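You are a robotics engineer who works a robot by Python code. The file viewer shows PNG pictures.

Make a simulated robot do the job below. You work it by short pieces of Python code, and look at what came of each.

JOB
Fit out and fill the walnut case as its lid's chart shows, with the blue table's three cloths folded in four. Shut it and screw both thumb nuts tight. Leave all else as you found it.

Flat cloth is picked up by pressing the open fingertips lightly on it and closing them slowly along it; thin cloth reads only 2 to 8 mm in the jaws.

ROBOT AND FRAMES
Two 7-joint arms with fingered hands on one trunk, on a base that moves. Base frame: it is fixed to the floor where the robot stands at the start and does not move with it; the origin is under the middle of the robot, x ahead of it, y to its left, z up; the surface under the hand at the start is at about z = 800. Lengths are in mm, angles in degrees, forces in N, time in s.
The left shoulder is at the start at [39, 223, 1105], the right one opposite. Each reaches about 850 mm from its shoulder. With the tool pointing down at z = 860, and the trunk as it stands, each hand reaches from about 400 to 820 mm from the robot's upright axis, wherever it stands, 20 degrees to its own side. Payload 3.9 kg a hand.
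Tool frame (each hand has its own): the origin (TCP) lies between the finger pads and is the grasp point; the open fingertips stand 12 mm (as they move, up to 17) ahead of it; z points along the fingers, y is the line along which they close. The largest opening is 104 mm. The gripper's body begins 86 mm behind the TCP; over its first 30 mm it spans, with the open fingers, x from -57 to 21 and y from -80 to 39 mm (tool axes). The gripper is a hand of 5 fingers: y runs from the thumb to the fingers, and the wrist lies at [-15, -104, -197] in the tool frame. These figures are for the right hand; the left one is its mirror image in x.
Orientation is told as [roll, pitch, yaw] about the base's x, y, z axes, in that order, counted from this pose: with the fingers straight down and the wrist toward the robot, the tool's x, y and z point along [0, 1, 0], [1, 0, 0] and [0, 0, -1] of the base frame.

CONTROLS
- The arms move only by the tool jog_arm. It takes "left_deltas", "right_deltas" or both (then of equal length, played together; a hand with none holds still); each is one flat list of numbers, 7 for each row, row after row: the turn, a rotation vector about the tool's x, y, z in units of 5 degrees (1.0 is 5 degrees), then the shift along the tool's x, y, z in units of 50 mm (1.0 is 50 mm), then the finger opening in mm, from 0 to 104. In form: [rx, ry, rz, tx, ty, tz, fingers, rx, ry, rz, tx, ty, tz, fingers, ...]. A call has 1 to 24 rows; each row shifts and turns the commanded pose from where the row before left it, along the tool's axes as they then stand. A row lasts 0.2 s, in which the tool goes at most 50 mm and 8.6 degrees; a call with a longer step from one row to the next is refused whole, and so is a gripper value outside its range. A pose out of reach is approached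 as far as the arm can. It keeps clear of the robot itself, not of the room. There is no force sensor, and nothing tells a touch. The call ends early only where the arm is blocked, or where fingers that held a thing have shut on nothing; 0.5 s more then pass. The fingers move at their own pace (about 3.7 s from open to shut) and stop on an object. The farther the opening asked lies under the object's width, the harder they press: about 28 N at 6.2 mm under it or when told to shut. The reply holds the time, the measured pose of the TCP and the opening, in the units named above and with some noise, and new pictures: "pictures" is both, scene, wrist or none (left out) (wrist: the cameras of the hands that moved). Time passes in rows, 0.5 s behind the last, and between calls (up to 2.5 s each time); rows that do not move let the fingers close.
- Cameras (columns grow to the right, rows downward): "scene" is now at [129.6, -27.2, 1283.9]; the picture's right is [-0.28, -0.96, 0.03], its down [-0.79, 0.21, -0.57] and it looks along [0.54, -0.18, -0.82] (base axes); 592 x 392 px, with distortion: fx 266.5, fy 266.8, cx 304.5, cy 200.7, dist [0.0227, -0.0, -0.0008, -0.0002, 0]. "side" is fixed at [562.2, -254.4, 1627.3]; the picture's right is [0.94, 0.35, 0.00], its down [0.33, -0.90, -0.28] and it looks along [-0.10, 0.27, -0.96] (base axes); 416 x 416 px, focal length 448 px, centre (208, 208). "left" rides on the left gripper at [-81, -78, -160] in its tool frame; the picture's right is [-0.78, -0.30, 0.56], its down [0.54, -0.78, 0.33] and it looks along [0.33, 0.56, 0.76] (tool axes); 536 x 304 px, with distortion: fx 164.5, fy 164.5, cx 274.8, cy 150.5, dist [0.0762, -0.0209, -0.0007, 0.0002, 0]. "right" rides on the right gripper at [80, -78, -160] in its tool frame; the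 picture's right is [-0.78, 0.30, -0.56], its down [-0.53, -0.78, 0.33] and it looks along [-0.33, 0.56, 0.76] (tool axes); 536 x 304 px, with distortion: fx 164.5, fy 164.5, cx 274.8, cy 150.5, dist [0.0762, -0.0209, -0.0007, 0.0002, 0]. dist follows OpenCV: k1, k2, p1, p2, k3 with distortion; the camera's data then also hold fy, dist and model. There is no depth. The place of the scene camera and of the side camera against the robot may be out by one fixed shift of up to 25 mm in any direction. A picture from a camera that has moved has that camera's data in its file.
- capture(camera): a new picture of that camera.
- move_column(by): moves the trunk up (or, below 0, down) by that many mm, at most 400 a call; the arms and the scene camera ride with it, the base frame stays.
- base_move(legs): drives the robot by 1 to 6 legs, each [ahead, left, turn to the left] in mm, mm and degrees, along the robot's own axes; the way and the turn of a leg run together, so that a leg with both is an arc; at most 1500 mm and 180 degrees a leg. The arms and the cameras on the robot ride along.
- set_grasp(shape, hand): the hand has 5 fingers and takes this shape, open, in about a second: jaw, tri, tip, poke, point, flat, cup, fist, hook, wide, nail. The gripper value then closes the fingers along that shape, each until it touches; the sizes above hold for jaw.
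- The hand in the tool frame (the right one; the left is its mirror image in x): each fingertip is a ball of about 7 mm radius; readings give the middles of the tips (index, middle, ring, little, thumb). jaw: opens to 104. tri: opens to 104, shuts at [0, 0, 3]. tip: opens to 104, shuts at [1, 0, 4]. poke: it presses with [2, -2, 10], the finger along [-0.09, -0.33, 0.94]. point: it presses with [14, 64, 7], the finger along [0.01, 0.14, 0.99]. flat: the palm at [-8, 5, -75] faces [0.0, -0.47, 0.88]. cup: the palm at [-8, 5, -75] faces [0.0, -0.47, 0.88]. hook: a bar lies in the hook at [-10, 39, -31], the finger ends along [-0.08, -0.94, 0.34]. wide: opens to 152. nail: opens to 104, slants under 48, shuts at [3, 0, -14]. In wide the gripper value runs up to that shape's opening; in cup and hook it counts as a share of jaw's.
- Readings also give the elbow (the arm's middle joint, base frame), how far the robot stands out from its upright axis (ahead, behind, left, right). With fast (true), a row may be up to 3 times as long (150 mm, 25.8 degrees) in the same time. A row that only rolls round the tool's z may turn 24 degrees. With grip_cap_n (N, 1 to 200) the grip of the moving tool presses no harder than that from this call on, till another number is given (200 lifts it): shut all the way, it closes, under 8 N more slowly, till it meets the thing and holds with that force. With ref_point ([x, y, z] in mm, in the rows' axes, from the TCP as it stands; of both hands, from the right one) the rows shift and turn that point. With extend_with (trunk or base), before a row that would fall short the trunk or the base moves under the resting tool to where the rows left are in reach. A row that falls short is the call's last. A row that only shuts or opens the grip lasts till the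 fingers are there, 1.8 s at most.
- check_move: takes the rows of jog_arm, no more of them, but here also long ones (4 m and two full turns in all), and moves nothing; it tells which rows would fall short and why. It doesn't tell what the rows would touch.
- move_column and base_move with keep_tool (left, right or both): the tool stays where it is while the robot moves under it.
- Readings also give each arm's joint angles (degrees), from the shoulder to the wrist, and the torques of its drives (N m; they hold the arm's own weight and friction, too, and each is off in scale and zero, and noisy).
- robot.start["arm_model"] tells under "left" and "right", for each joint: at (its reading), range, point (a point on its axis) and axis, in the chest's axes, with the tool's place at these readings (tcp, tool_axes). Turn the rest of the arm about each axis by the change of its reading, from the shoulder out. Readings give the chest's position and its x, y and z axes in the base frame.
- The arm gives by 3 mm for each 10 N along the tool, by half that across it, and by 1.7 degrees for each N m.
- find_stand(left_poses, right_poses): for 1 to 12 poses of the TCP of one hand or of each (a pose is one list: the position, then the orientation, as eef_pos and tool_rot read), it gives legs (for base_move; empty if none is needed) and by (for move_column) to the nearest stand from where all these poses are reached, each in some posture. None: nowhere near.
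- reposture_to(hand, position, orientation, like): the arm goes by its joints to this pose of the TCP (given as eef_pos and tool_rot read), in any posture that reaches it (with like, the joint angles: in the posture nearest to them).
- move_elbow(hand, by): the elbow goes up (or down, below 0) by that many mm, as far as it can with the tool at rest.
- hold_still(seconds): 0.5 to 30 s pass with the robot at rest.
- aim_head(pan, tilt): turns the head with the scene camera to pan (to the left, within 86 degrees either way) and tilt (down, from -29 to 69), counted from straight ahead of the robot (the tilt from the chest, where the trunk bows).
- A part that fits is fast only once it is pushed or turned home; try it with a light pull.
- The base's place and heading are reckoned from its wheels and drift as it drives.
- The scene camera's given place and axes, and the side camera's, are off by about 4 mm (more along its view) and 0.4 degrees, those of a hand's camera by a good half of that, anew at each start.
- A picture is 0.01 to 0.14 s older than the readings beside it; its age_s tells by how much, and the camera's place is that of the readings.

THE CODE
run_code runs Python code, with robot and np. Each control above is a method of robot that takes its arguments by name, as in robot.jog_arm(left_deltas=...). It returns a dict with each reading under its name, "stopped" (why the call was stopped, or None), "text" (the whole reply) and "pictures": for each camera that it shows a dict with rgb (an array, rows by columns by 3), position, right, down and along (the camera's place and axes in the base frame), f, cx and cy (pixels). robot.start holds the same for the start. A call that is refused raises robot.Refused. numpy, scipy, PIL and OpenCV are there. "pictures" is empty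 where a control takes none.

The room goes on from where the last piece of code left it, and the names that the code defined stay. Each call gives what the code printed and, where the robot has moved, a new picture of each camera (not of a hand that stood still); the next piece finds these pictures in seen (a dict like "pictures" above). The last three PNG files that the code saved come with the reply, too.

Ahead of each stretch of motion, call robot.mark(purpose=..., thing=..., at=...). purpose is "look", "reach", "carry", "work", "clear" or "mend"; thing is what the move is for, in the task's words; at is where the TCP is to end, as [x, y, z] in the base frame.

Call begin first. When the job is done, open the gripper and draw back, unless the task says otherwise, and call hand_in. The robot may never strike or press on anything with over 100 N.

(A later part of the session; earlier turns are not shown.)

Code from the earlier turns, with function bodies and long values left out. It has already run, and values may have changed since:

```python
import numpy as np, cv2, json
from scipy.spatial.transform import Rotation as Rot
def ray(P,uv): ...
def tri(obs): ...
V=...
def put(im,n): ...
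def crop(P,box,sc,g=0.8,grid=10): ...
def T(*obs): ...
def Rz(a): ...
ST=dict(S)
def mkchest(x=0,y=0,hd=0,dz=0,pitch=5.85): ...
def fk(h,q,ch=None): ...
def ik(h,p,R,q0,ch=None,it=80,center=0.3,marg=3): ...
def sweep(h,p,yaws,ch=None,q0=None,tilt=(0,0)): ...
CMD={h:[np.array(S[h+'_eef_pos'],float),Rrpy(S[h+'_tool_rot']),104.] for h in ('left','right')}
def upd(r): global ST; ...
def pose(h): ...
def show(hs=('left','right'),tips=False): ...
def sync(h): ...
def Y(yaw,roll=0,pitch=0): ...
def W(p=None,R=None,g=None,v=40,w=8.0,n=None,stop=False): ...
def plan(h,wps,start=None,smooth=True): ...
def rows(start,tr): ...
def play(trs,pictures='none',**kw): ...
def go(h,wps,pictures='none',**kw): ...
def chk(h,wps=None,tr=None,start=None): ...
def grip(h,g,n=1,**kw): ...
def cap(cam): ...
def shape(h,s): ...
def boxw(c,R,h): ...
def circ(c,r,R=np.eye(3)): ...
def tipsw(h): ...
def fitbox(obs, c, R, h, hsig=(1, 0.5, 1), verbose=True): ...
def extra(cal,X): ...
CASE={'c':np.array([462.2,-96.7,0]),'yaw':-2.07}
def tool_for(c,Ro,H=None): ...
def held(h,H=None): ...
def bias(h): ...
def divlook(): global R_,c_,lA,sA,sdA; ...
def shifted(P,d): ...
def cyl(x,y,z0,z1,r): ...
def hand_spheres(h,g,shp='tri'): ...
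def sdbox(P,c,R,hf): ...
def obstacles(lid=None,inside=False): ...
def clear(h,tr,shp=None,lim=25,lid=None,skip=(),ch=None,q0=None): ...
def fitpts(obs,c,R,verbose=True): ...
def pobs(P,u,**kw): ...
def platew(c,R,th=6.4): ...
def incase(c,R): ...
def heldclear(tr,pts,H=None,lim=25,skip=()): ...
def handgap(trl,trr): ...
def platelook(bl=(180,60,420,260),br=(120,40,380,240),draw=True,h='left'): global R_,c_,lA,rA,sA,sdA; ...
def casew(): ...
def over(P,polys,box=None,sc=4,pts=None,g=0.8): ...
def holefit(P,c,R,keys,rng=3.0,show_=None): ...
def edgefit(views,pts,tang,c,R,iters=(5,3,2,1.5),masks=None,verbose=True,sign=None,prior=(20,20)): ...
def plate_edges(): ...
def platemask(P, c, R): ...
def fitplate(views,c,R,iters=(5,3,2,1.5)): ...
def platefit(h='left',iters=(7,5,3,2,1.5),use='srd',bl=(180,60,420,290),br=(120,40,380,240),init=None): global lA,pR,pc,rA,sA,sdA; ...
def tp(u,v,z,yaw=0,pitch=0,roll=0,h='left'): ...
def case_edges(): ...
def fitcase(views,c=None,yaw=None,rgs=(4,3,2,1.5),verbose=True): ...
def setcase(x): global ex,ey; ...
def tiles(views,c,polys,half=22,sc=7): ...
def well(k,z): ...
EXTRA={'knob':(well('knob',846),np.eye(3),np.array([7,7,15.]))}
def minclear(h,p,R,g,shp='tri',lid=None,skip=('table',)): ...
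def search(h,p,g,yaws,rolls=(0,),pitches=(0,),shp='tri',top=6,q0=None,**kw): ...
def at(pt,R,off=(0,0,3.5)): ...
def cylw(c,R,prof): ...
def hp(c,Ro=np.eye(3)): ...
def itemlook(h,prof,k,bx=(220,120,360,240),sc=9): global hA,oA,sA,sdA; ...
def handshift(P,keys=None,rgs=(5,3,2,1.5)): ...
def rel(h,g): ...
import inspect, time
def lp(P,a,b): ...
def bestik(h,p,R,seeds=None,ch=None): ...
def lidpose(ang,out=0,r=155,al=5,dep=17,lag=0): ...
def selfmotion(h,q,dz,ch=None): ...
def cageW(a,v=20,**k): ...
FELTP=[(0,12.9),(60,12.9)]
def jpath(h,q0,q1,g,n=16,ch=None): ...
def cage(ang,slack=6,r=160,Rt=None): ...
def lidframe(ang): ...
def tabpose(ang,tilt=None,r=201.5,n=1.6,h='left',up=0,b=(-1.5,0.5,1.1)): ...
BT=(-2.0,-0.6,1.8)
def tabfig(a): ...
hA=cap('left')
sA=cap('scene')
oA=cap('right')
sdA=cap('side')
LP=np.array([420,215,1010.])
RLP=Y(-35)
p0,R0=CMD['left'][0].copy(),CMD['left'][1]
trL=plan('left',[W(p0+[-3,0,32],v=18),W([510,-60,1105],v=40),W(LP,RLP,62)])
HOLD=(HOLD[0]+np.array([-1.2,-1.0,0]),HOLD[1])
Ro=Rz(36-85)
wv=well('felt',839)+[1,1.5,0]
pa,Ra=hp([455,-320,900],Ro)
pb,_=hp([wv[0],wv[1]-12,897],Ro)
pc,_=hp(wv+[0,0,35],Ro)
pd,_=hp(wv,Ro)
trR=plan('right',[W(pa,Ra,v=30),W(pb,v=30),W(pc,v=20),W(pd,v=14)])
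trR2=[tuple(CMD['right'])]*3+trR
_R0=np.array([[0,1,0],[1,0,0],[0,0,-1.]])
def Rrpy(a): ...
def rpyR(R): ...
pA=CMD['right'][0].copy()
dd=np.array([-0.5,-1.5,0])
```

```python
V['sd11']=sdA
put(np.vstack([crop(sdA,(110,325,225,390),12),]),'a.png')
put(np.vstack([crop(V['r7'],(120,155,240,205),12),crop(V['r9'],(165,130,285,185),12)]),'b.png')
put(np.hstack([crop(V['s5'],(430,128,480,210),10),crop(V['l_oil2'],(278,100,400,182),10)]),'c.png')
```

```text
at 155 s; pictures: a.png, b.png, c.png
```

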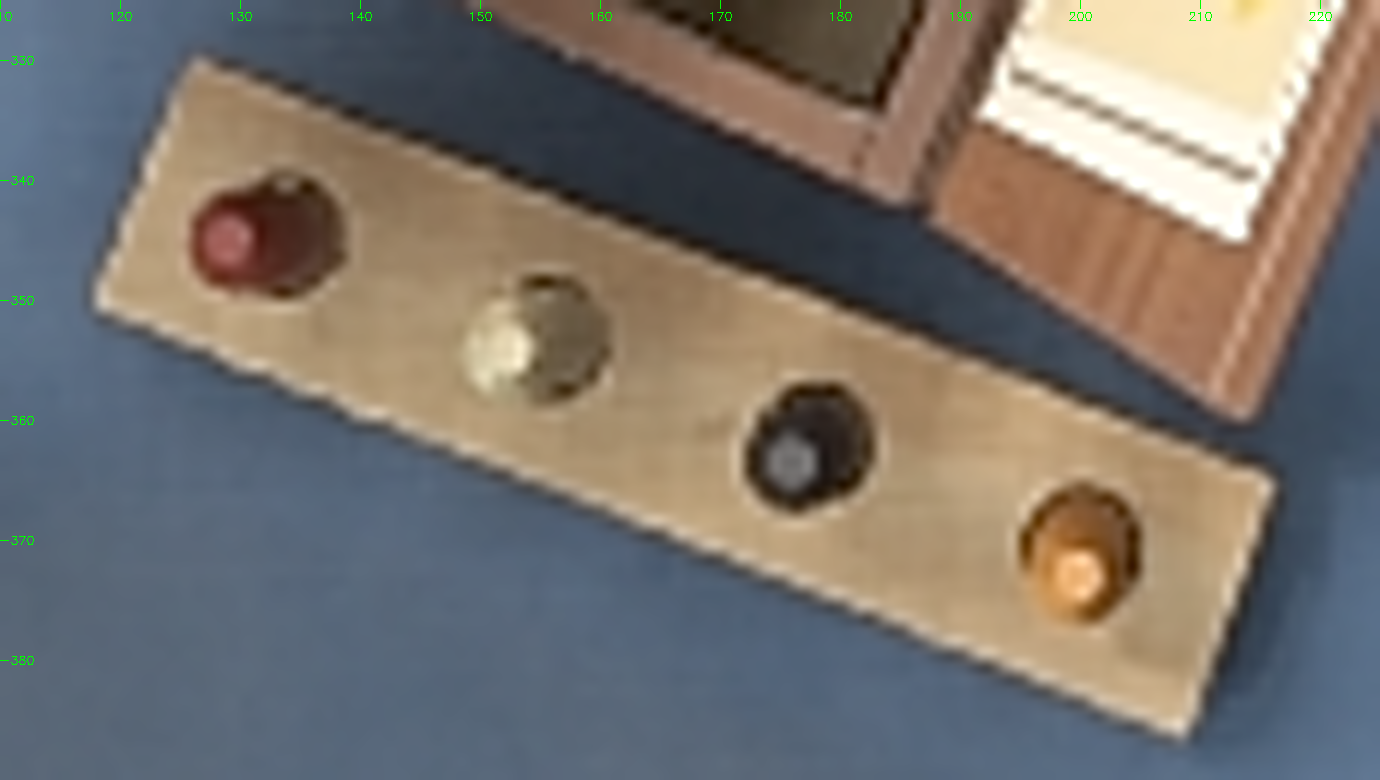

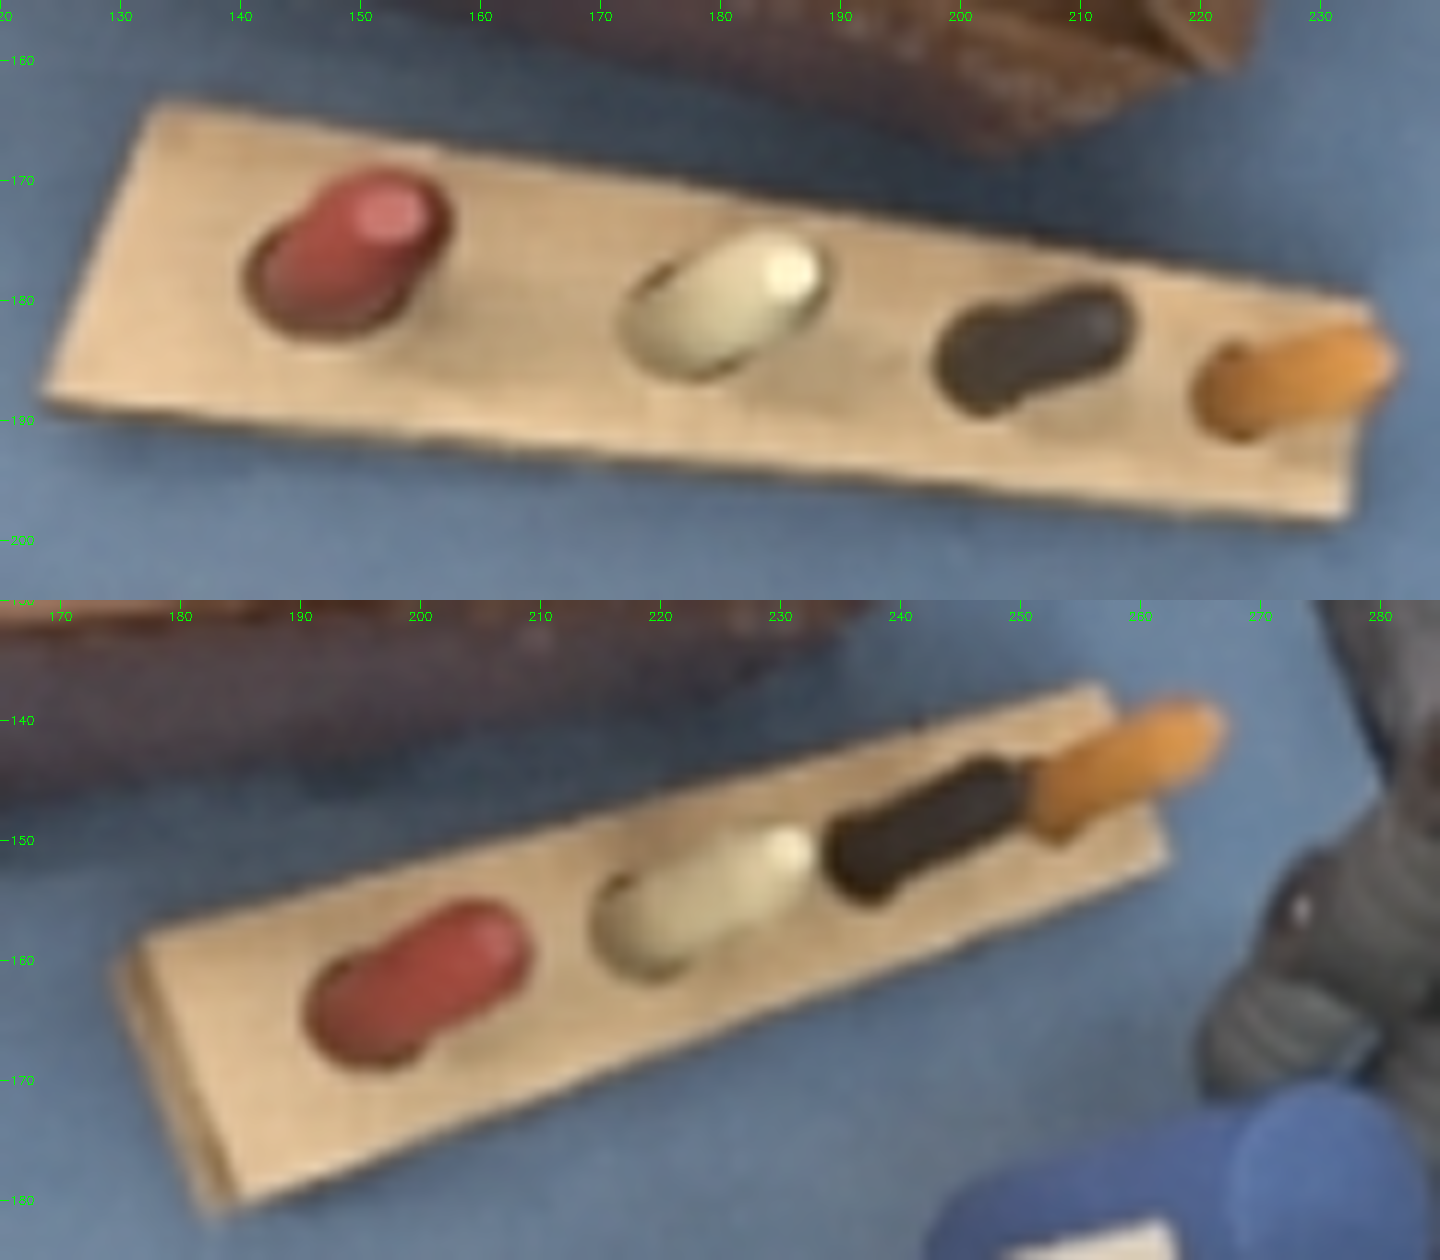

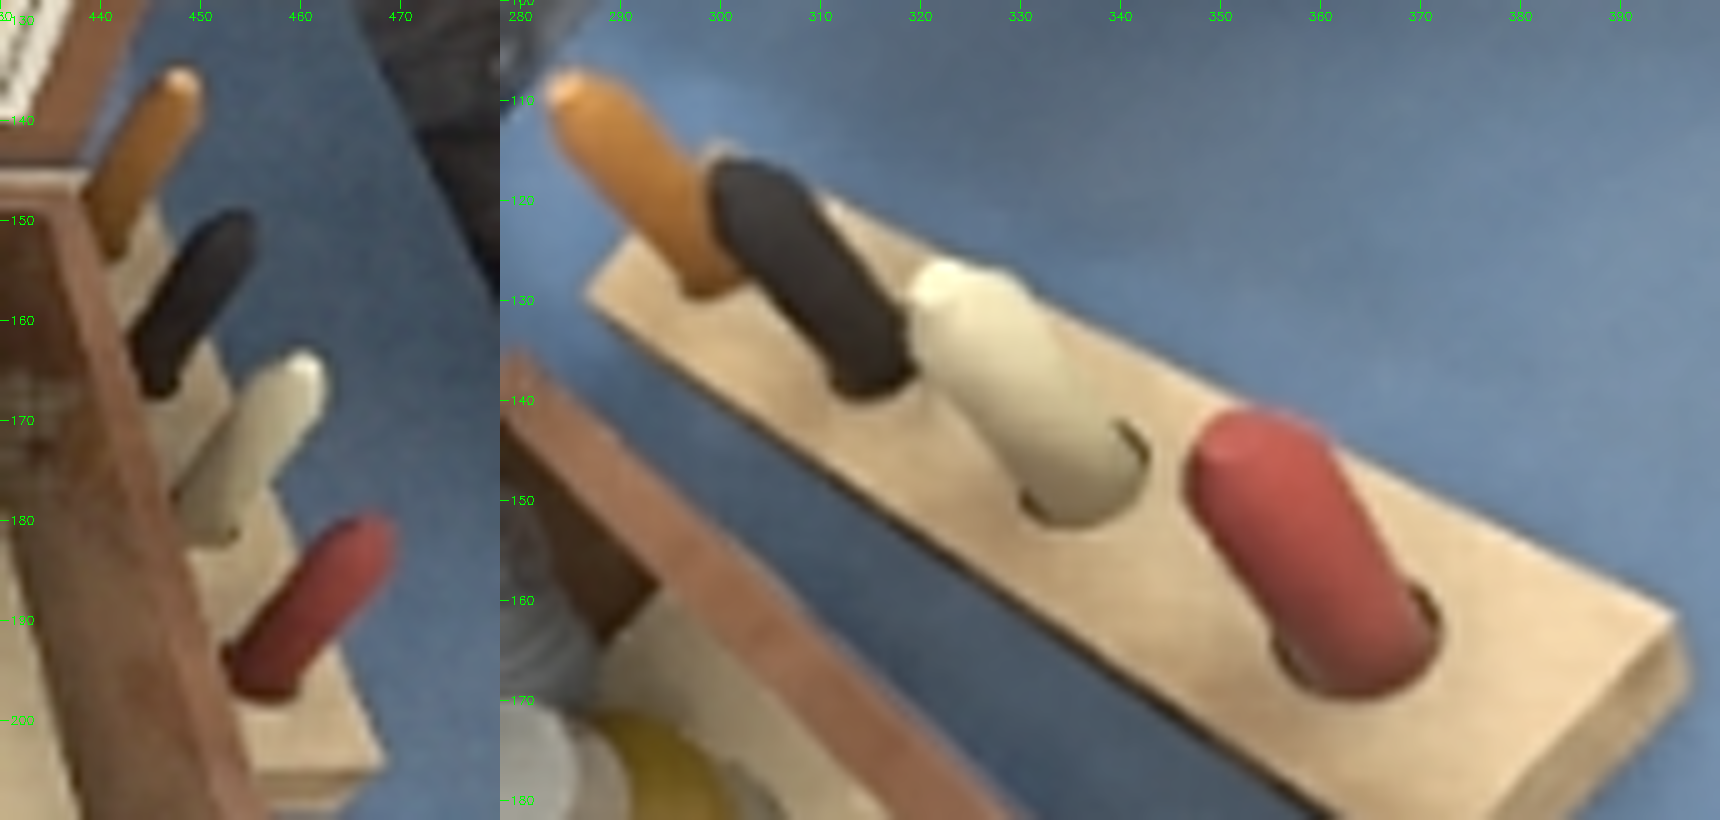

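```python
S5=V['s5']; R7=V['r7']; R9=V['r9']; L2=shifted(V['l_oil2'],[0.3,-3,0]); D11=V['sd11']
tops={'red':[(D11,(129.0,344.9)),(R7,(152.5,173.0)),(R9,(205.9,158.7)),(S5,(467.4,181.2)),(L2,(350.2,144.0))],
'cream':[(D11,(152.1,354.0)),(R7,(185.8,177.6)),(R9,(230.8,150.9)),(S5,(460.4,164.6)),(L2,(321.8,128.0))],
'black':[(D11,(175.9,363.4)),(R7,(212.0,182.0)),(S5,(453.7,150.2))],
'orange':[(D11,(200.0,372.9)),(R7,(234.3,184.9)),(S5,(448.3,136.0)),(L2,(284.6,108.7))]}
holes={'red':[(D11,(133.6,344.6)),(R7,(147.3,177.8)),(R9,(195.8,164.0)),(L2,(363.7,163.3))],
'cream':[(D11,(155.7,353.2)),(R7,(177.5,181.6)),(R9,(219.0,157.0))],
'black':[(D11,(177.9,361.8)),(R7,(202.3,185.0)),(R9,(237.3,151.4))],
'orange':[(D11,(200.0,370.4)),(R7,(223.2,187.6))]}
CR={}
for k in tops:
    a,e=tri(tops[k]); b,e2=tri(holes[k]); CR[k]=a; print(k,a,round(e,1),b,round(e2,1))
print([T(*o) for o in ([(D11,(126.5,329.7)),(R7,(133.2,163.6)),(R9,(176.8,158))],[(D11,(117.7,350.5)),(R7,(123.4,187.9)),(R9,(185,180.2))],[(D11,(216.4,365)),(R7,(234,180)),(R9,(256.5,137))],[(D11,(208.8,386.7)),(R7,(232.3,198.2)),(R9,(262.5,151.5))])])
CRP=[(0,7.2),(56,7.2),(63,3.5)]
pol=sum([cylw(CR[k]-[0,0,63],np.eye(3),[(20,7.2),(56,7.2),(63,3.5)]) for k in CR],[])
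put(np.vstack([over(D11,pol,(110,325,230,390),10),over(R7,pol,(120,155,240,205),10),over(L2,pol,(278,100,398,182),10)]),'a.png')
```

```text
red [ 444.1 -316.   866.9] 0.9 [ 443.6 -316.1  821.7] 0.9
cream [ 483.9 -316.3  868.1] 0.9 [ 483.9 -316.   824.7] 0.5
black [ 524.1 -316.2  866.6] 0.6 [ 524.  -316.1  823.7] 0.4
orange [ 564.4 -316.3  867.7] 1.0 [ 563.5 -316.   825. ] 0.4
[(array([ 422.7, -298. ,  821.9]), 0.5), (array([ 422.4, -333.7,  821.7]), 0.8), (array([ 586. , -298. ,  821.6]), 0.9), (array([ 586.2, -334.1,  823.3]), 0.7)]
at 155 s; pictures: a.png
```

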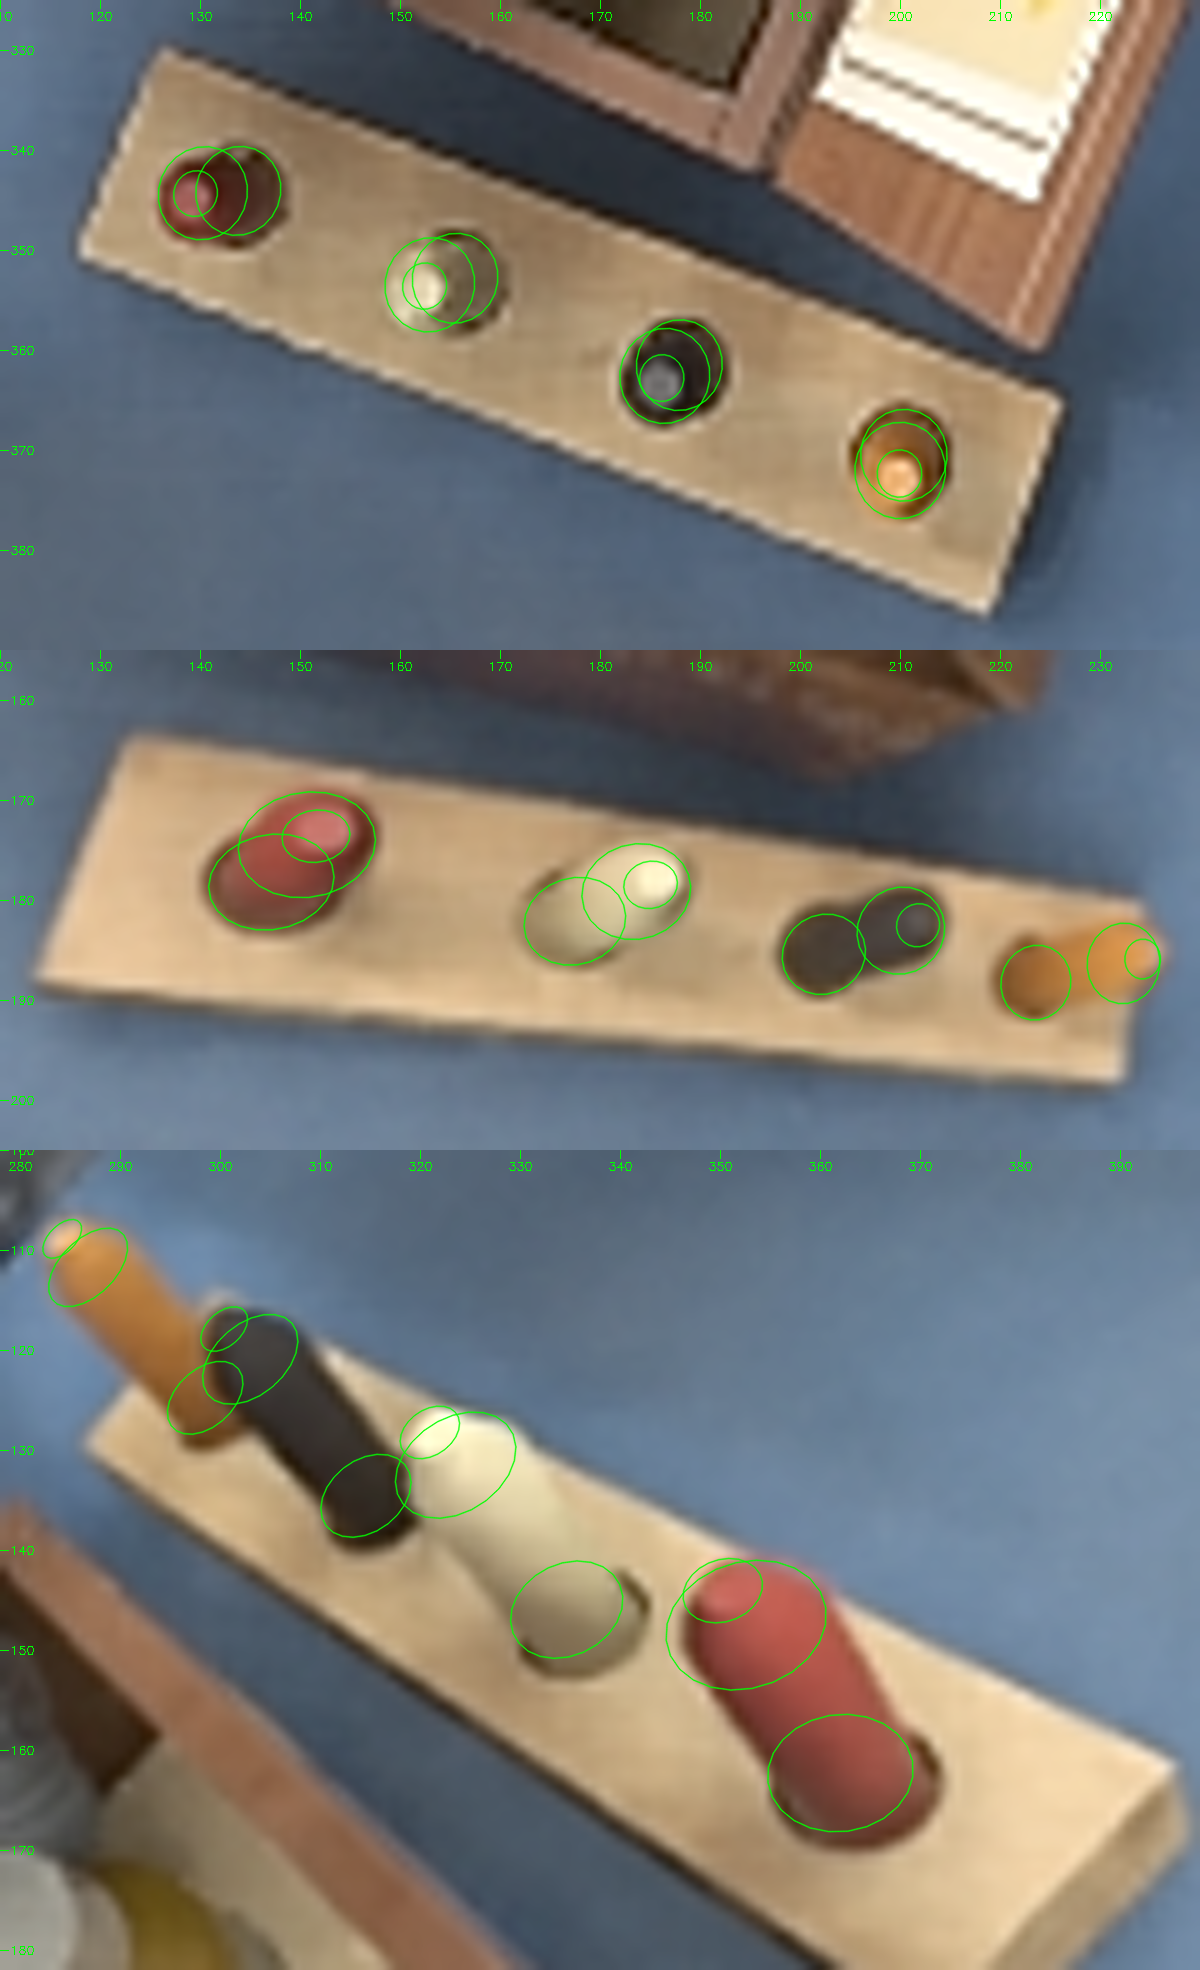

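```python
CR={'red':np.array([444.,-316.1,866.7]),'cream':np.array([484.,-316.1,866.7]),'black':np.array([524.,-316.1,866.7]),'orange':np.array([564.,-316.1,866.7])}
CRP=[(0,7.0),(55.5,7.0),(62,3.5)]
EXTRA.pop('crayons'); 
for k in ('knob','wax','oil','oilcap'): EXTRA.pop(k)
CYL={'knob':(well('knob',0),832,861,7.5),'wax':(well('wax',0),806,857,28.5),'oil':(well('oil',0),806,850,17.3),'oilcap':(well('oil',0),850,868.5,11.3),'felt':(well('felt',0),806,866.5,13)}
for k in CR: CYL['c_'+k]=(CR[k]*[1,1,0],804,864,7)
EXTRA['rack']=(np.array([504.3,-316,811.]),np.eye(3),np.array([82,18,11.]))
def sdcyl(P,c,z0,z1,r):
    dr=np.hypot(P[:,0]-c[0],P[:,1]-c[1])-r; dz=np.abs(P[:,2]-(z0+z1)/2)-(z1-z0)/2
    return np.minimum(np.maximum(dr,dz),0)+np.hypot(np.maximum(dr,0),np.maximum(dz,0))
def mc2(h,p,R,g,shp='tri',skip=(),lid=None,cyl=None):
    out=minclear(h,p,R,g,shp,lid=lid,skip=('table',)+tuple(skip)); C,r,nm=hand_spheres(h,g,shp); P=p+C@R.T
    for k,v in (CYL if cyl is None else cyl).items():
        if k in skip: continue
        d=sdcyl(P,*v)-r; j=d.argmin(); out.append((round(float(d[j]),1),k,nm[j]))
    return sorted(out)
order=['red','cream','black','orange']
cy=dict(CYL)
for k in order:
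    cy.pop('c_'+k); print(k)
    for nm,c,g in (('pick',CR[k]-[0,0,12],26),('place',well(k,857.5),19)):
        print('  ',nm,[(yaw,)+mc2('right',at(c,Y(yaw)),Y(yaw),g,cyl=cy)[0][:2] for yaw in range(-45,91,15)])
        print('     margin',[round(bestik('right',at(c,Y(yaw)),Y(yaw),seeds=[np.array(ST['right_joint angles'])])[2]) for yaw in range(-45,91,15)])
    cy['w_'+k]=(well(k,0),806,866,7)
```

```text
red
   pick [(-45, 3.9, 'c_cream'), (-30, -2.2, 'c_cream'), (-15, -3.9, 'c_cream'), (0, 0.2, 'c_cream'), (15, -3.8, 'c_cream'), (30, -1.9, 'c_cream'), (45, 0.4, 'rwall'), (60, -2.3, 'rwall'), (75, -2.7, 'rwall'), (90, -2.0, 'rwall')]
     margin [19, 17, 17, 18, 22, 27, 33, 39, 46, 42]
   place [(-45, 4.6, 'felt'), (-30, 5.1, 'studR'), (-15, 2.6, 'studR'), (0, 2.1, 'studR'), (15, 1.5, 'knob'), (30, 3.9, 'knob'), (45, 2.0, 'knob'), (60, 1.9, 'knob'), (75, 5.2, 'knob'), (90, 10.1, 'knob')]
     margin [10, 6, 4, 4, 5, 9, 14, 19, 25, 31]
cream
   pick [(-45, 3.9, 'c_black'), (-30, -2.2, 'c_black'), (-15, -3.9, 'c_black'), (0, 0.2, 'c_black'), (15, -3.8, 'c_black'), (30, -1.9, 'c_black'), (45, -1.9, 'rwall'), (60, -4.3, 'rwall'), (75, -4.7, 'rwall'), (90, -4.1, 'rwall')]
     margin [26, 25, 25, 26, 30, 35, 41, 48, 47, 39]
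   place [(-45, 7.1, 'div'), (-30, 6.7, 'front'), (-15, 4.7, 'front'), (0, 4.3, 'front'), (15, 5.4, 'div'), (30, 1.1, 'div'), (45, -2.2, 'div'), (60, -3.7, 'div'), (75, -3.5, 'div'), (90, -2.7, 'div')]
     margin [15, 11, 7, 6, 6, 9, 13, 18, 23, 29]
black
   pick [(-45, 3.9, 'c_orange'), (-30, -2.2, 'c_orange'), (-15, -3.9, 'c_orange'), (0, 0.2, 'c_orange'), (15, -3.8, 'c_orange'), (30, -1.9, 'c_orange'), (45, -11.1, 'lid'), (60, -13.9, 'lid'), (75, -11.1, 'lid'), (90, -10.4, 'lid')]
     margin [27, 32, 34, 35, 39, 44, 50, 53, 46, 36]
   place [(-45, -9.1, 'rwall'), (-30, -5.1, 'rwall'), (-15, -2.6, 'felt'), (0, -0.2, 'felt'), (15, -1.7, 'felt'), (30, -2.2, 'felt'), (45, -2.7, 'rwall'), (60, -5.8, 'w_red'), (75, -7.2, 'rwall'), (90, -7.6, 'rwall')]
     margin [8, 5, 3, 4, 6, 10, 15, 21, 27, 32]
orange
   pick [(-45, -22.5, 'lid'), (-30, 1.5, 'lid'), (-15, 7.9, 'lid'), (0, 12.6, 'lid'), (15, 13.8, 'lid'), (30, 13.6, 'lid'), (45, 10.5, 'lid'), (60, 5.6, 'lid'), (75, 1.4, 'lid'), (90, -4.6, 'lid')]
     margin [28, 34, 43, 44, 48, 54, 61, 52, 43, 32]
   place [(-45, -1.3, 'knob'), (-30, -0.7, 'knob'), (-15, 0.1, 'knob'), (0, -0.8, 'knob'), (15, -1.1, 'knob'), (30, 1.5, 'knob'), (45, -2.5, 'w_cream'), (60, -5.8, 'w_cream'), (75, -5.7, 'w_cream'), (90, -4.1, 'w_cream')]
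     margin [12, 8, 5, 4, 5, 8, 13, 18, 24, 30]
at 155 s; pictures: none, as the robot has not moved
```

```python
pS,RS=np.array([583.3,33.3,1025.6]),Rrpy([-90.8,12.4,-8.8])
def ontool(P,uv,x):
    o,v=ray(P,uv); ot,vt=RS.T@(o-pS),RS.T@v; return np.round(ot+vt*(x-ot[0])/vt[0],1),round(float((x-ot[0])/vt[0])/448,2)
for nm,uv,x in (('itip',(313,151.5),-9),('idip',(326,145),-10),('ipip',(337.5,132),-11),('imcp',(341,106),-12),('ttip',(279.5,133.3),0),('tip',(282.5,116),0),('tmcp',(290,98),0),('tbase',(310,83),0)):
    print(nm,ontool(V['sd5'],uv,x))
put(crop(V['sd5'],(265,70,355,170),10),'a.png')
```

```text
itip (array([-9. , 26.1,  3.5]), 1.47)
idip (array([-10. ,  38.1, -15.5]), 1.49)
ipip (array([-11. ,  44.1, -42.5]), 1.52)
imcp (array([-12. ,  30.7, -81. ]), 1.56)
ttip (array([  0. , -27.1,   2.5]), 1.46)
tip (array([  0. , -35.5, -23.3]), 1.49)
tmcp (array([  0. , -38.9, -54.6]), 1.53)
tbase (array([  0. , -23.9, -93.8]), 1.58)
at 155 s; pictures: a.png
```

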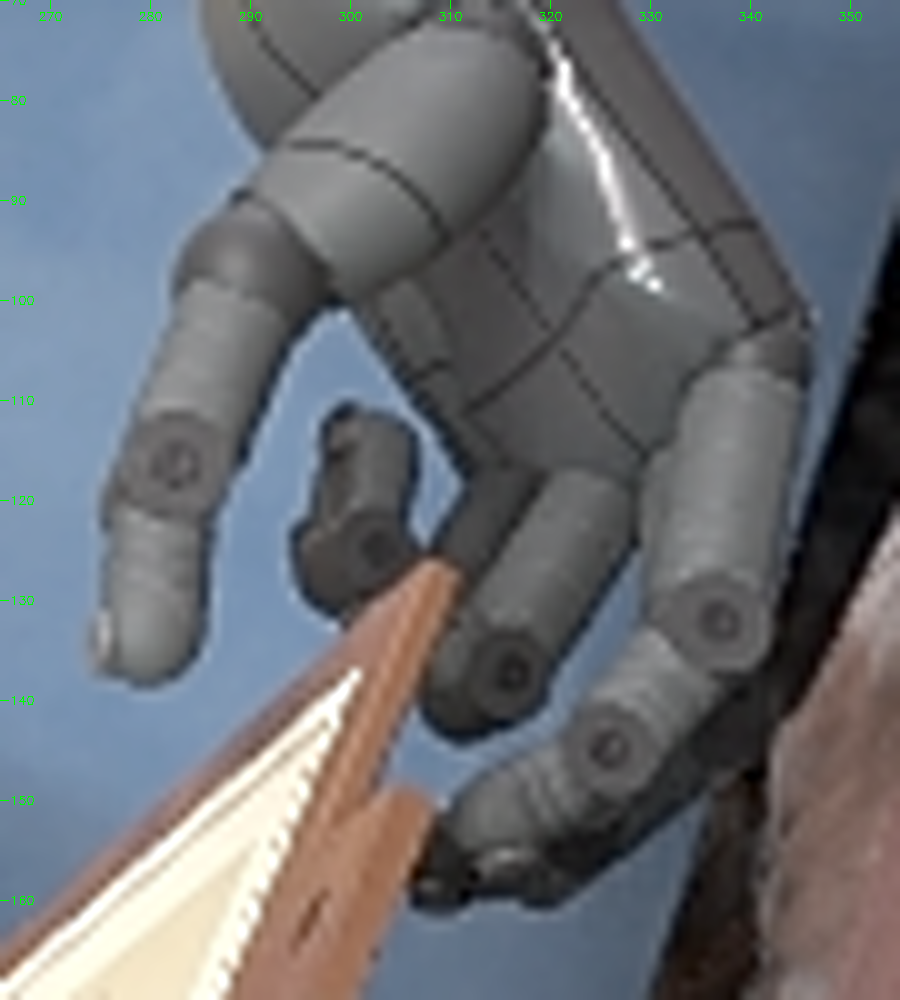

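```python
def hand_spheres(h,g,shp='tri'):
    o=g/2+7; L=[]
    def seg(a,b,r0,r1,n,nm):
        for t in np.linspace(0,1,n): L.append((np.array(a)*(1-t)+np.array(b)*t,r0*(1-t)+r1*t,nm))
    fx={'tri':[9,-9],'tip':[0],'jaw':[6,-11,-28],'nail':[3,-11]}[shp]
    for x,xm in zip(fx,[12,-9,-28]):
        pip=[(x+xm)/2,44+(o-26.5)*0.5,-42]; dip=[(3*x+xm)/4,38+(o-26.5)*0.8,-15.3]
        seg([xm,31,-81],pip,10,9,4,'finger'); seg(pip,dip,8.5,7.5,4,'finger'); seg(dip,[x,o,3.7],7.5,7,6,'finger')
    if shp!='jaw':
        for x in [-9,-28,-46][(1 if shp!='tip' else 0):]:
            seg([x,28,-80],[x,22,-38],10,9,3,'curled'); seg([x,22,-38],[x+5,-4,-42],9,8,3,'curled')
    else: seg([-46,15,-80],[-45,35+o*.35,-50],10,9,3,'finger'); seg([-45,35+o*.35,-50],[-43,o,-15],9,7,3,'finger')
    ip=[0,-35.5-(o-26.5)*0.75,-23]; mp=[0,-39-(o-26.5)*0.4,-54.5]
    seg([0,-26,-94],mp,21,13,3,'thumb'); seg(mp,ip,11,8.7,4,'thumb'); seg(ip,[0,-o-0.7,2.7],8.7,7.3,6,'thumb')
    for x in (2,-18,-38): seg([x,12,-88],[x*0.6-7,-55,-135],20,27,5,'palm')
    L.append((np.array([-15,-71,-153.]),40,'flange')); L.append((np.array([-15,-104,-197.]),55,'wrist'))
    seg([0,-80,-165],[80,-85,-170],12,12,4,'cam'); L.append((np.array([84,-85,-170.]),26,'cam'))
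    C=np.array([l[0] for l in L],float); 
    if h=='left': C[:,0]*=-1
    return C,np.array([l[1] for l in L]),[l[2] for l in L]
cy=dict(CYL); cy0={}
order=['orange','black','cream','red']
qn=np.array(ST['right_joint angles'])
for k in order:
    cy.pop('c_'+k); print(k); cy0[k]=dict(cy)
    for roll,pitch in ((0,0),(0,-6),(0,6),(8,0)):
      o_=[]
      for nm,c,g in (('pick',CR[k]-[0,0,10.5],24),('place',well(k,858+3),17)):
        res=sorted([(mc2('right',at(c,Y(yaw,roll,pitch)),Y(yaw,roll,pitch),g,cyl=cy)[0][:2],yaw) for yaw in range(-30,91,5)],reverse=True)
        o_.append([(r_[1],r_[0][0],r_[0][1],round(ik('right',at(c,Y(r_[1],roll,pitch)),Y(r_[1],roll,pitch),qn)[2])) for r_ in res[:1]+[x for x in res if 15<=x[1]<=50][:1]])
      print('  ',roll,pitch,o_)
    cy['w_'+k]=(well(k,0),806,866,7)
```

```text
orange
   0 0 [[(40, 11.3, 'lid', 58), (40, 11.3, 'lid', 58)], [(85, 18.4, 'knob', 28), (50, 7.6, 'knob', 14)]]
   0 -6 [[(45, 11.5, 'lid', 58), (45, 11.5, 'lid', 58)], [(85, 18.4, 'knob', 29), (50, 7.7, 'knob', 13)]]
   0 6 [[(40, 11.2, 'lid', 57), (40, 11.2, 'lid', 57)], [(85, 18.3, 'knob', 27), (50, 7.6, 'knob', 16)]]
   8 0 [[(55, 18.7, 'c_black', 48), (50, 17.0, 'c_black', 50)], [(85, 18.5, 'knob', 34), (50, 7.7, 'knob', 19)]]
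black
   0 0 [[(-30, 8.2, 'c_cream', 32), (15, 3.7, 'c_cream', 39)], [(5, 3.9, 'felt', 4), (15, 1.9, 'felt', 6)]]
   0 -6 [[(-30, 7.2, 'c_cream', 30), (20, 3.4, 'c_cream', 37)], [(10, 4.4, 'front', 3), (15, 4.4, 'felt', 3)]]
   0 6 [[(-30, 9.5, 'c_cream', 32), (15, 5.2, 'lid', 43)], [(5, 1.5, 'felt', 8), (40, 1.0, 'felt', 15)]]
   8 0 [[(25, 7.7, 'c_cream', 47), (25, 7.7, 'c_cream', 47)], [(5, 3.8, 'felt', 6), (15, 1.3, 'felt', 9)]]
cream
   0 0 [[(-30, 8.2, 'c_red', 25), (25, 6.5, 'c_red', 33)], [(-20, 7.8, 'front', 8), (15, 6.8, 'div', 6)]]
   0 -6 [[(30, 7.2, 'c_red', 33), (30, 7.2, 'c_red', 33)], [(-30, 6.0, 'w_orange', 9), (20, 5.7, 'front', 3)]]
   0 6 [[(-30, 9.5, 'c_red', 29), (20, 6.1, 'lid', 35)], [(-15, 9.9, 'front', 11), (15, 5.6, 'div', 10)]]
   8 0 [[(30, 7.7, 'rwall', 41), (30, 7.7, 'rwall', 41)], [(15, 8.7, 'div', 7), (15, 8.7, 'div', 7)]]
red
   0 0 [[(-10, 27.0, 'rack', 17), (15, 14.1, 'rwall', 22)], [(-25, 7.3, 'w_black', 5), (20, 5.8, 'knob', 6)]]
   0 -6 [[(-10, 25.6, 'rack', 13), (15, 15.2, 'rwall', 19)], [(-30, 5.2, 'studR', 3), (25, 5.1, 'w_orange', 5)]]
   0 6 [[(-10, 25.0, 'rack', 21), (15, 12.8, 'rwall', 25)], [(-30, 5.4, 'felt', 9), (25, 4.5, 'knob', 11)]]
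   8 0 [[(-10, 25.7, 'rack', 18), (15, 16.8, 'rwall', 26)], [(20, 6.5, 'knob', 9), (20, 6.5, 'knob', 9)]]
at 155 s; pictures: none, as the robot has not moved
```

```python
def clear2(h,tr,cyl,skip=(),shp='tri',lid=None):
    best={}
    for i,(p,R,g) in enumerate(tr):
        for d,k,nm in mc2(h,p,R,g,shp,skip,lid,cyl)[:4]:
            if d<15 and (k not in best or d<best[k][0]): best[k]=(d,nm,i)
    print(best)
PICK={'orange':50,'black':25,'cream':27,'red':15}; PLACE={'orange':70,'black':6,'cream':15,'red':20}
go('right',[W(CMD['right'][0]+[0,0,-2],v=5)])
pA=CMD['right'][0].copy()
k='orange'; RP=Y(PICK[k],8); GP=at(CR[k]-[0,0,10.5],RP)-[0,0.3,0.3]
robot.mark(purpose='clear',thing='felt roll',at=[float(x) for x in pA+[0,0,35]])
play({'right':rel('right',29)})
tr=plan('right',[W(pA+[0,0,36],v=16),W([460,-305,910],Y(42,0),v=35),W(GP+[-15,-6,42],RP,26,v=35),W(GP+[0,0,26],v=14)])
clear('right',tr); clear2('right',tr,CYL)
play({'right':tr[:3]})
robot.mark(purpose='reach',thing='orange crayon',at=[float(x) for x in GP])
play({'right':tr[3:]}); show('right'); print(bias('right')[0])
def crlook(k,pol,bx=(225,135,325,225)):
    global hA,sA
    hA=cap('right'); sA=cap('scene')
    put(np.hstack([crop(hA,bx,9,0.65),over(hA,pol,bx,9,pts=tipsw('right'),g=0.65)]),'a.png')
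    put(np.hstack([crop(sA,(350,110,500,230),6),over(sA,pol,(350,110,500,230),6,pts=tipsw('right'))]),'b.png')
def crw(k): return cylw(CR[k]-[0,0,62],np.eye(3),[(17.3,7),(55.5,7),(62,3.5)])
crlook(k,sum([crw(j) for j in CR],[]))
```

```text
ik err 0.0 margin 16 end q [ 86.  57. -79.  73. 112. -65. -38.] {'lid': (-3.2, 'finger', 7), 'rwall': (8.1, 'thumb', 0)}
{'felt': (-0.6, 'thumb', 0), 'oilcap': (7.7, 'finger', 0), 'rwall': (8.1, 'thumb', 0), 'oil': (10.2, 'finger', 0), 'lid': (-3.2, 'finger', 7)}
right t 160.5 [565.0, -316.8, 885.0] [8.1, -0.1, 50.1] gap 25.4 | cmd [ 564.4 -316.7  885.4] [ 8.  0. 50.] 26.0 | q [85.0, 56.7, -77.7, 73.0, 111.9, -65.6, -37.7] elbow [232.0, -486.0, 1074.0]
[ 0.6 -0.1 -0.4]
at 160 s; pictures: scene, right, side, a.png, b.png
```

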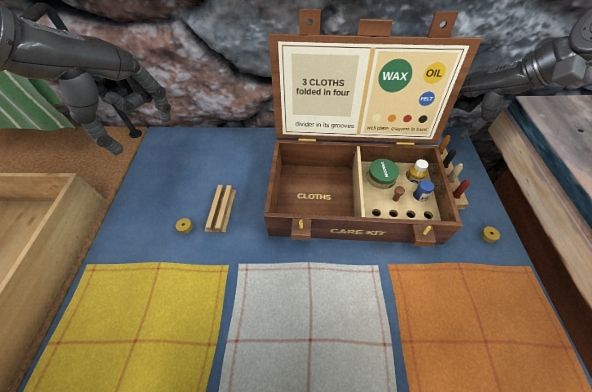

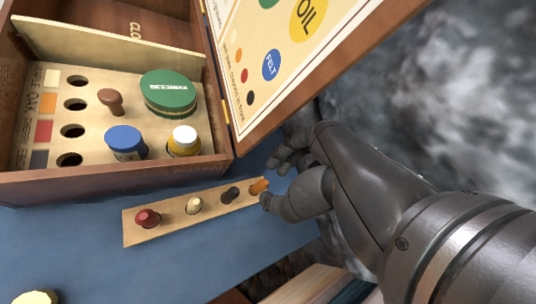

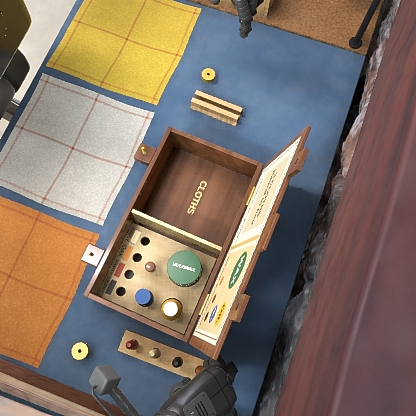

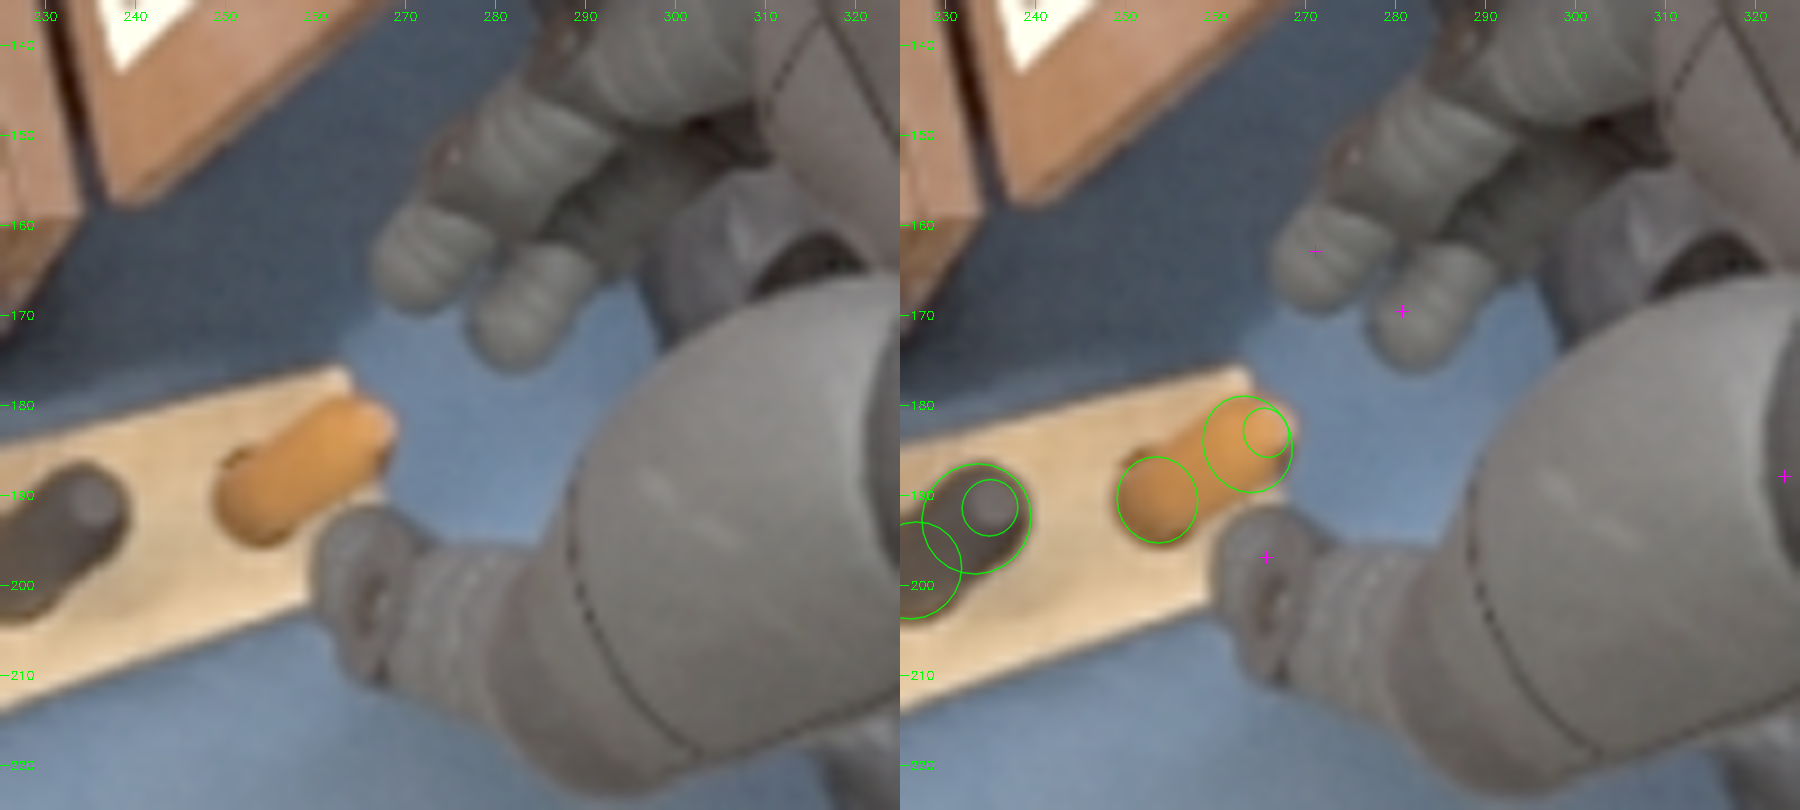

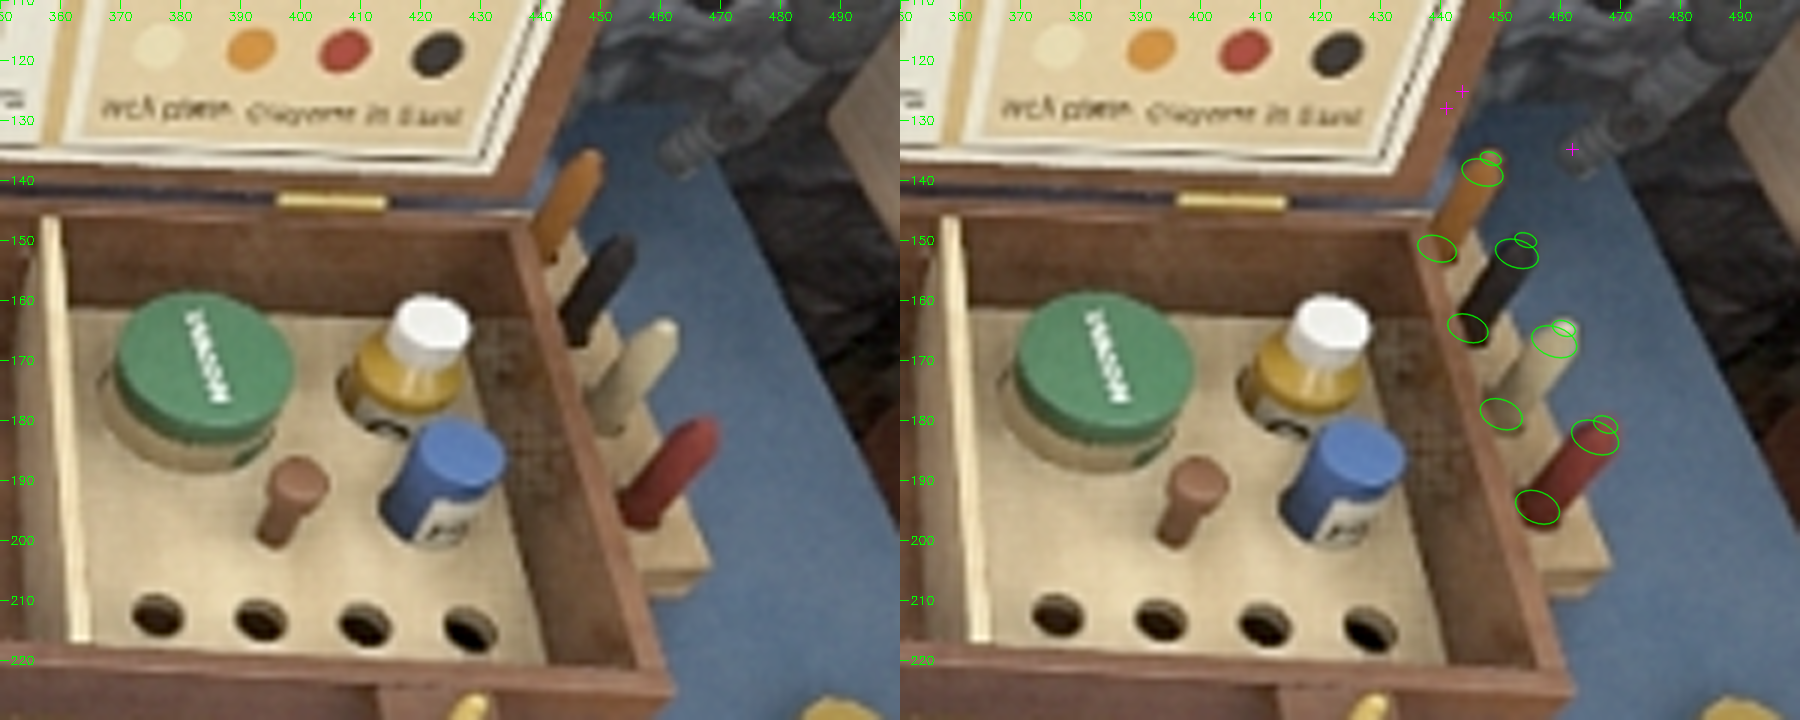

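```python
sdA=cap('side'); lA=cap('left')
print('before',fitcase([V['s5'],V['sd5']]))
x=fitcase([sA,sdA]); x2=fitcase([sA,sdA,lA,hA])
for P in (sA,sdA,hA): handshift(P,['cream','orange','red','black'])
for P in (V['s5'],V['sd5']): handshift(P,['cream','orange','red','black'])
print(CASE)
```

```text
case [443.93, -109.66, -3.62] [59, 71] px 0.25
before [ 443.9 -109.7   -3.6]
case [445.03, -109.83, -3.16] [60, 66] px 0.25
case [445.17, -109.55, -3.1] [59, 66, 49, 0] px 0.25
shift [ 1.5 -0.4] 58 px 0.23
shift [ 1.3 -0.8] 63 px 0.24
shift [2.6 0.5] 59 px 0.24
shift [-0.5  0.4] 57 px 0.18
shift [-0.6 -0.1] 63 px 0.21
{'c': array([ 443.9, -109.7,    0. ]), 'yaw': np.float64(-3.5759532953850983)}
at 160 s; pictures: none, as the robot has not moved
```

```python
setcase([445.0,-109.85,-3.13])
def mkcyl():
    for k,v in {'knob':(832,861,7.5),'wax':(806,857,28.5),'oil':(806,850,17.3),'felt':(806,866.5,13)}.items(): CYL[k]=(well(k,0),)+v
    CYL['oilcap']=(well('oil',0),850,868.5,11.3)
mkcyl()
def clear2(h,tr,cyl,skip=(),shp='tri',lid=None,need=2.0):
    best={}; prev=CMD[h]; dense=[]
    for t in tr:
        dense+=[((prev[0]+t[0])/2,t[1],(prev[2]+t[2])/2),t]; prev=t
    for i,(p,R,g) in enumerate(dense):
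        for d,k,nm in mc2(h,p,R,g,shp,skip,lid,cyl)[:4]:
            if d<15 and (k not in best or d<best[k][0]): best[k]=(d,nm,i/2)
    print(best); assert all(v[0]>=need for v in best.values()),'too close'
    
CYL.pop('c_orange')
tr=plan('right',[W(GP+[0,0.5,0.4],g=24,v=11)]); clear2('right',tr,CYL); play({'right':tr})
grip('right',2,1,grip_cap_n=6); show('right',True)
p,R=pose('right'); HOLD=(R.T@(CR[k]-[0,0,62]-p),R.T)
hG=cap('right')
tr=plan('right',[W(CMD['right'][0]+[0,0,26],v=9),W(CMD['right'][0]+[-8,-10,62],v=20)]); clear2('right',tr,CYL)
robot.mark(purpose='carry',thing='orange crayon',at=[float(x) for x in well(k,862)])
if ST['right_finger_gap']>3.5: play({'right':tr}); show('right',True)
c_,R_=held('right'); crlook(k,cylw(c_,R_,CRP)); sdA=cap('side'); lA=cap('left')
put(np.hstack([crop(hG,(225,135,325,225),9,0.65),over(hG,crw(k),(225,135,325,225),9,g=0.65)]),'c.png')
```

```text
{}
right t 163.1 [564.5, -316.4, 860.1] [8.0, -0.1, 50.0] gap 5.7 | cmd [ 564.4 -316.2  859.8] [ 8.  0. 50.] 2 | q [83.8, 56.6, -80.3, 72.6, 113.1, -62.2, -39.7] elbow [232.0, -486.0, 1069.0]
   tips [[8.7, 11.4, 3.9], [-8.8, 9.9, 3.4], [-25.1, -7.1, -60.3], [-36.3, -7.4, -66.3], [0.0, -10.9, 3.2]] torques [13.22, 3.07, 8.78, 0.97, 0.67, 0.48, -0.03]
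{'lid': (11.8, 'finger', 5.5)}
right t 165.0 [556.8, -326.6, 921.4] [8.0, -0.1, 50.0] gap 5.7 | cmd [ 556.4 -326.2  921.8] [ 8.  0. 50.] 2.0 | q [89.0, 58.8, -77.5, 74.5, 112.6, -69.3, -36.1] elbow [225.0, -493.0, 1088.0]
   tips [[8.6, 12.7, 4.1], [-8.8, 9.7, 3.2], [-25.2, -5.2, -64.9], [-37.1, -4.7, -69.9], [-0.2, -10.6, 3.0]] torques [13.39, 1.99, 9.06, 0.37, 0.76, 0.39, -0.07]
at 165 s; pictures: scene, right, side, a.png, b.png, c.png
```

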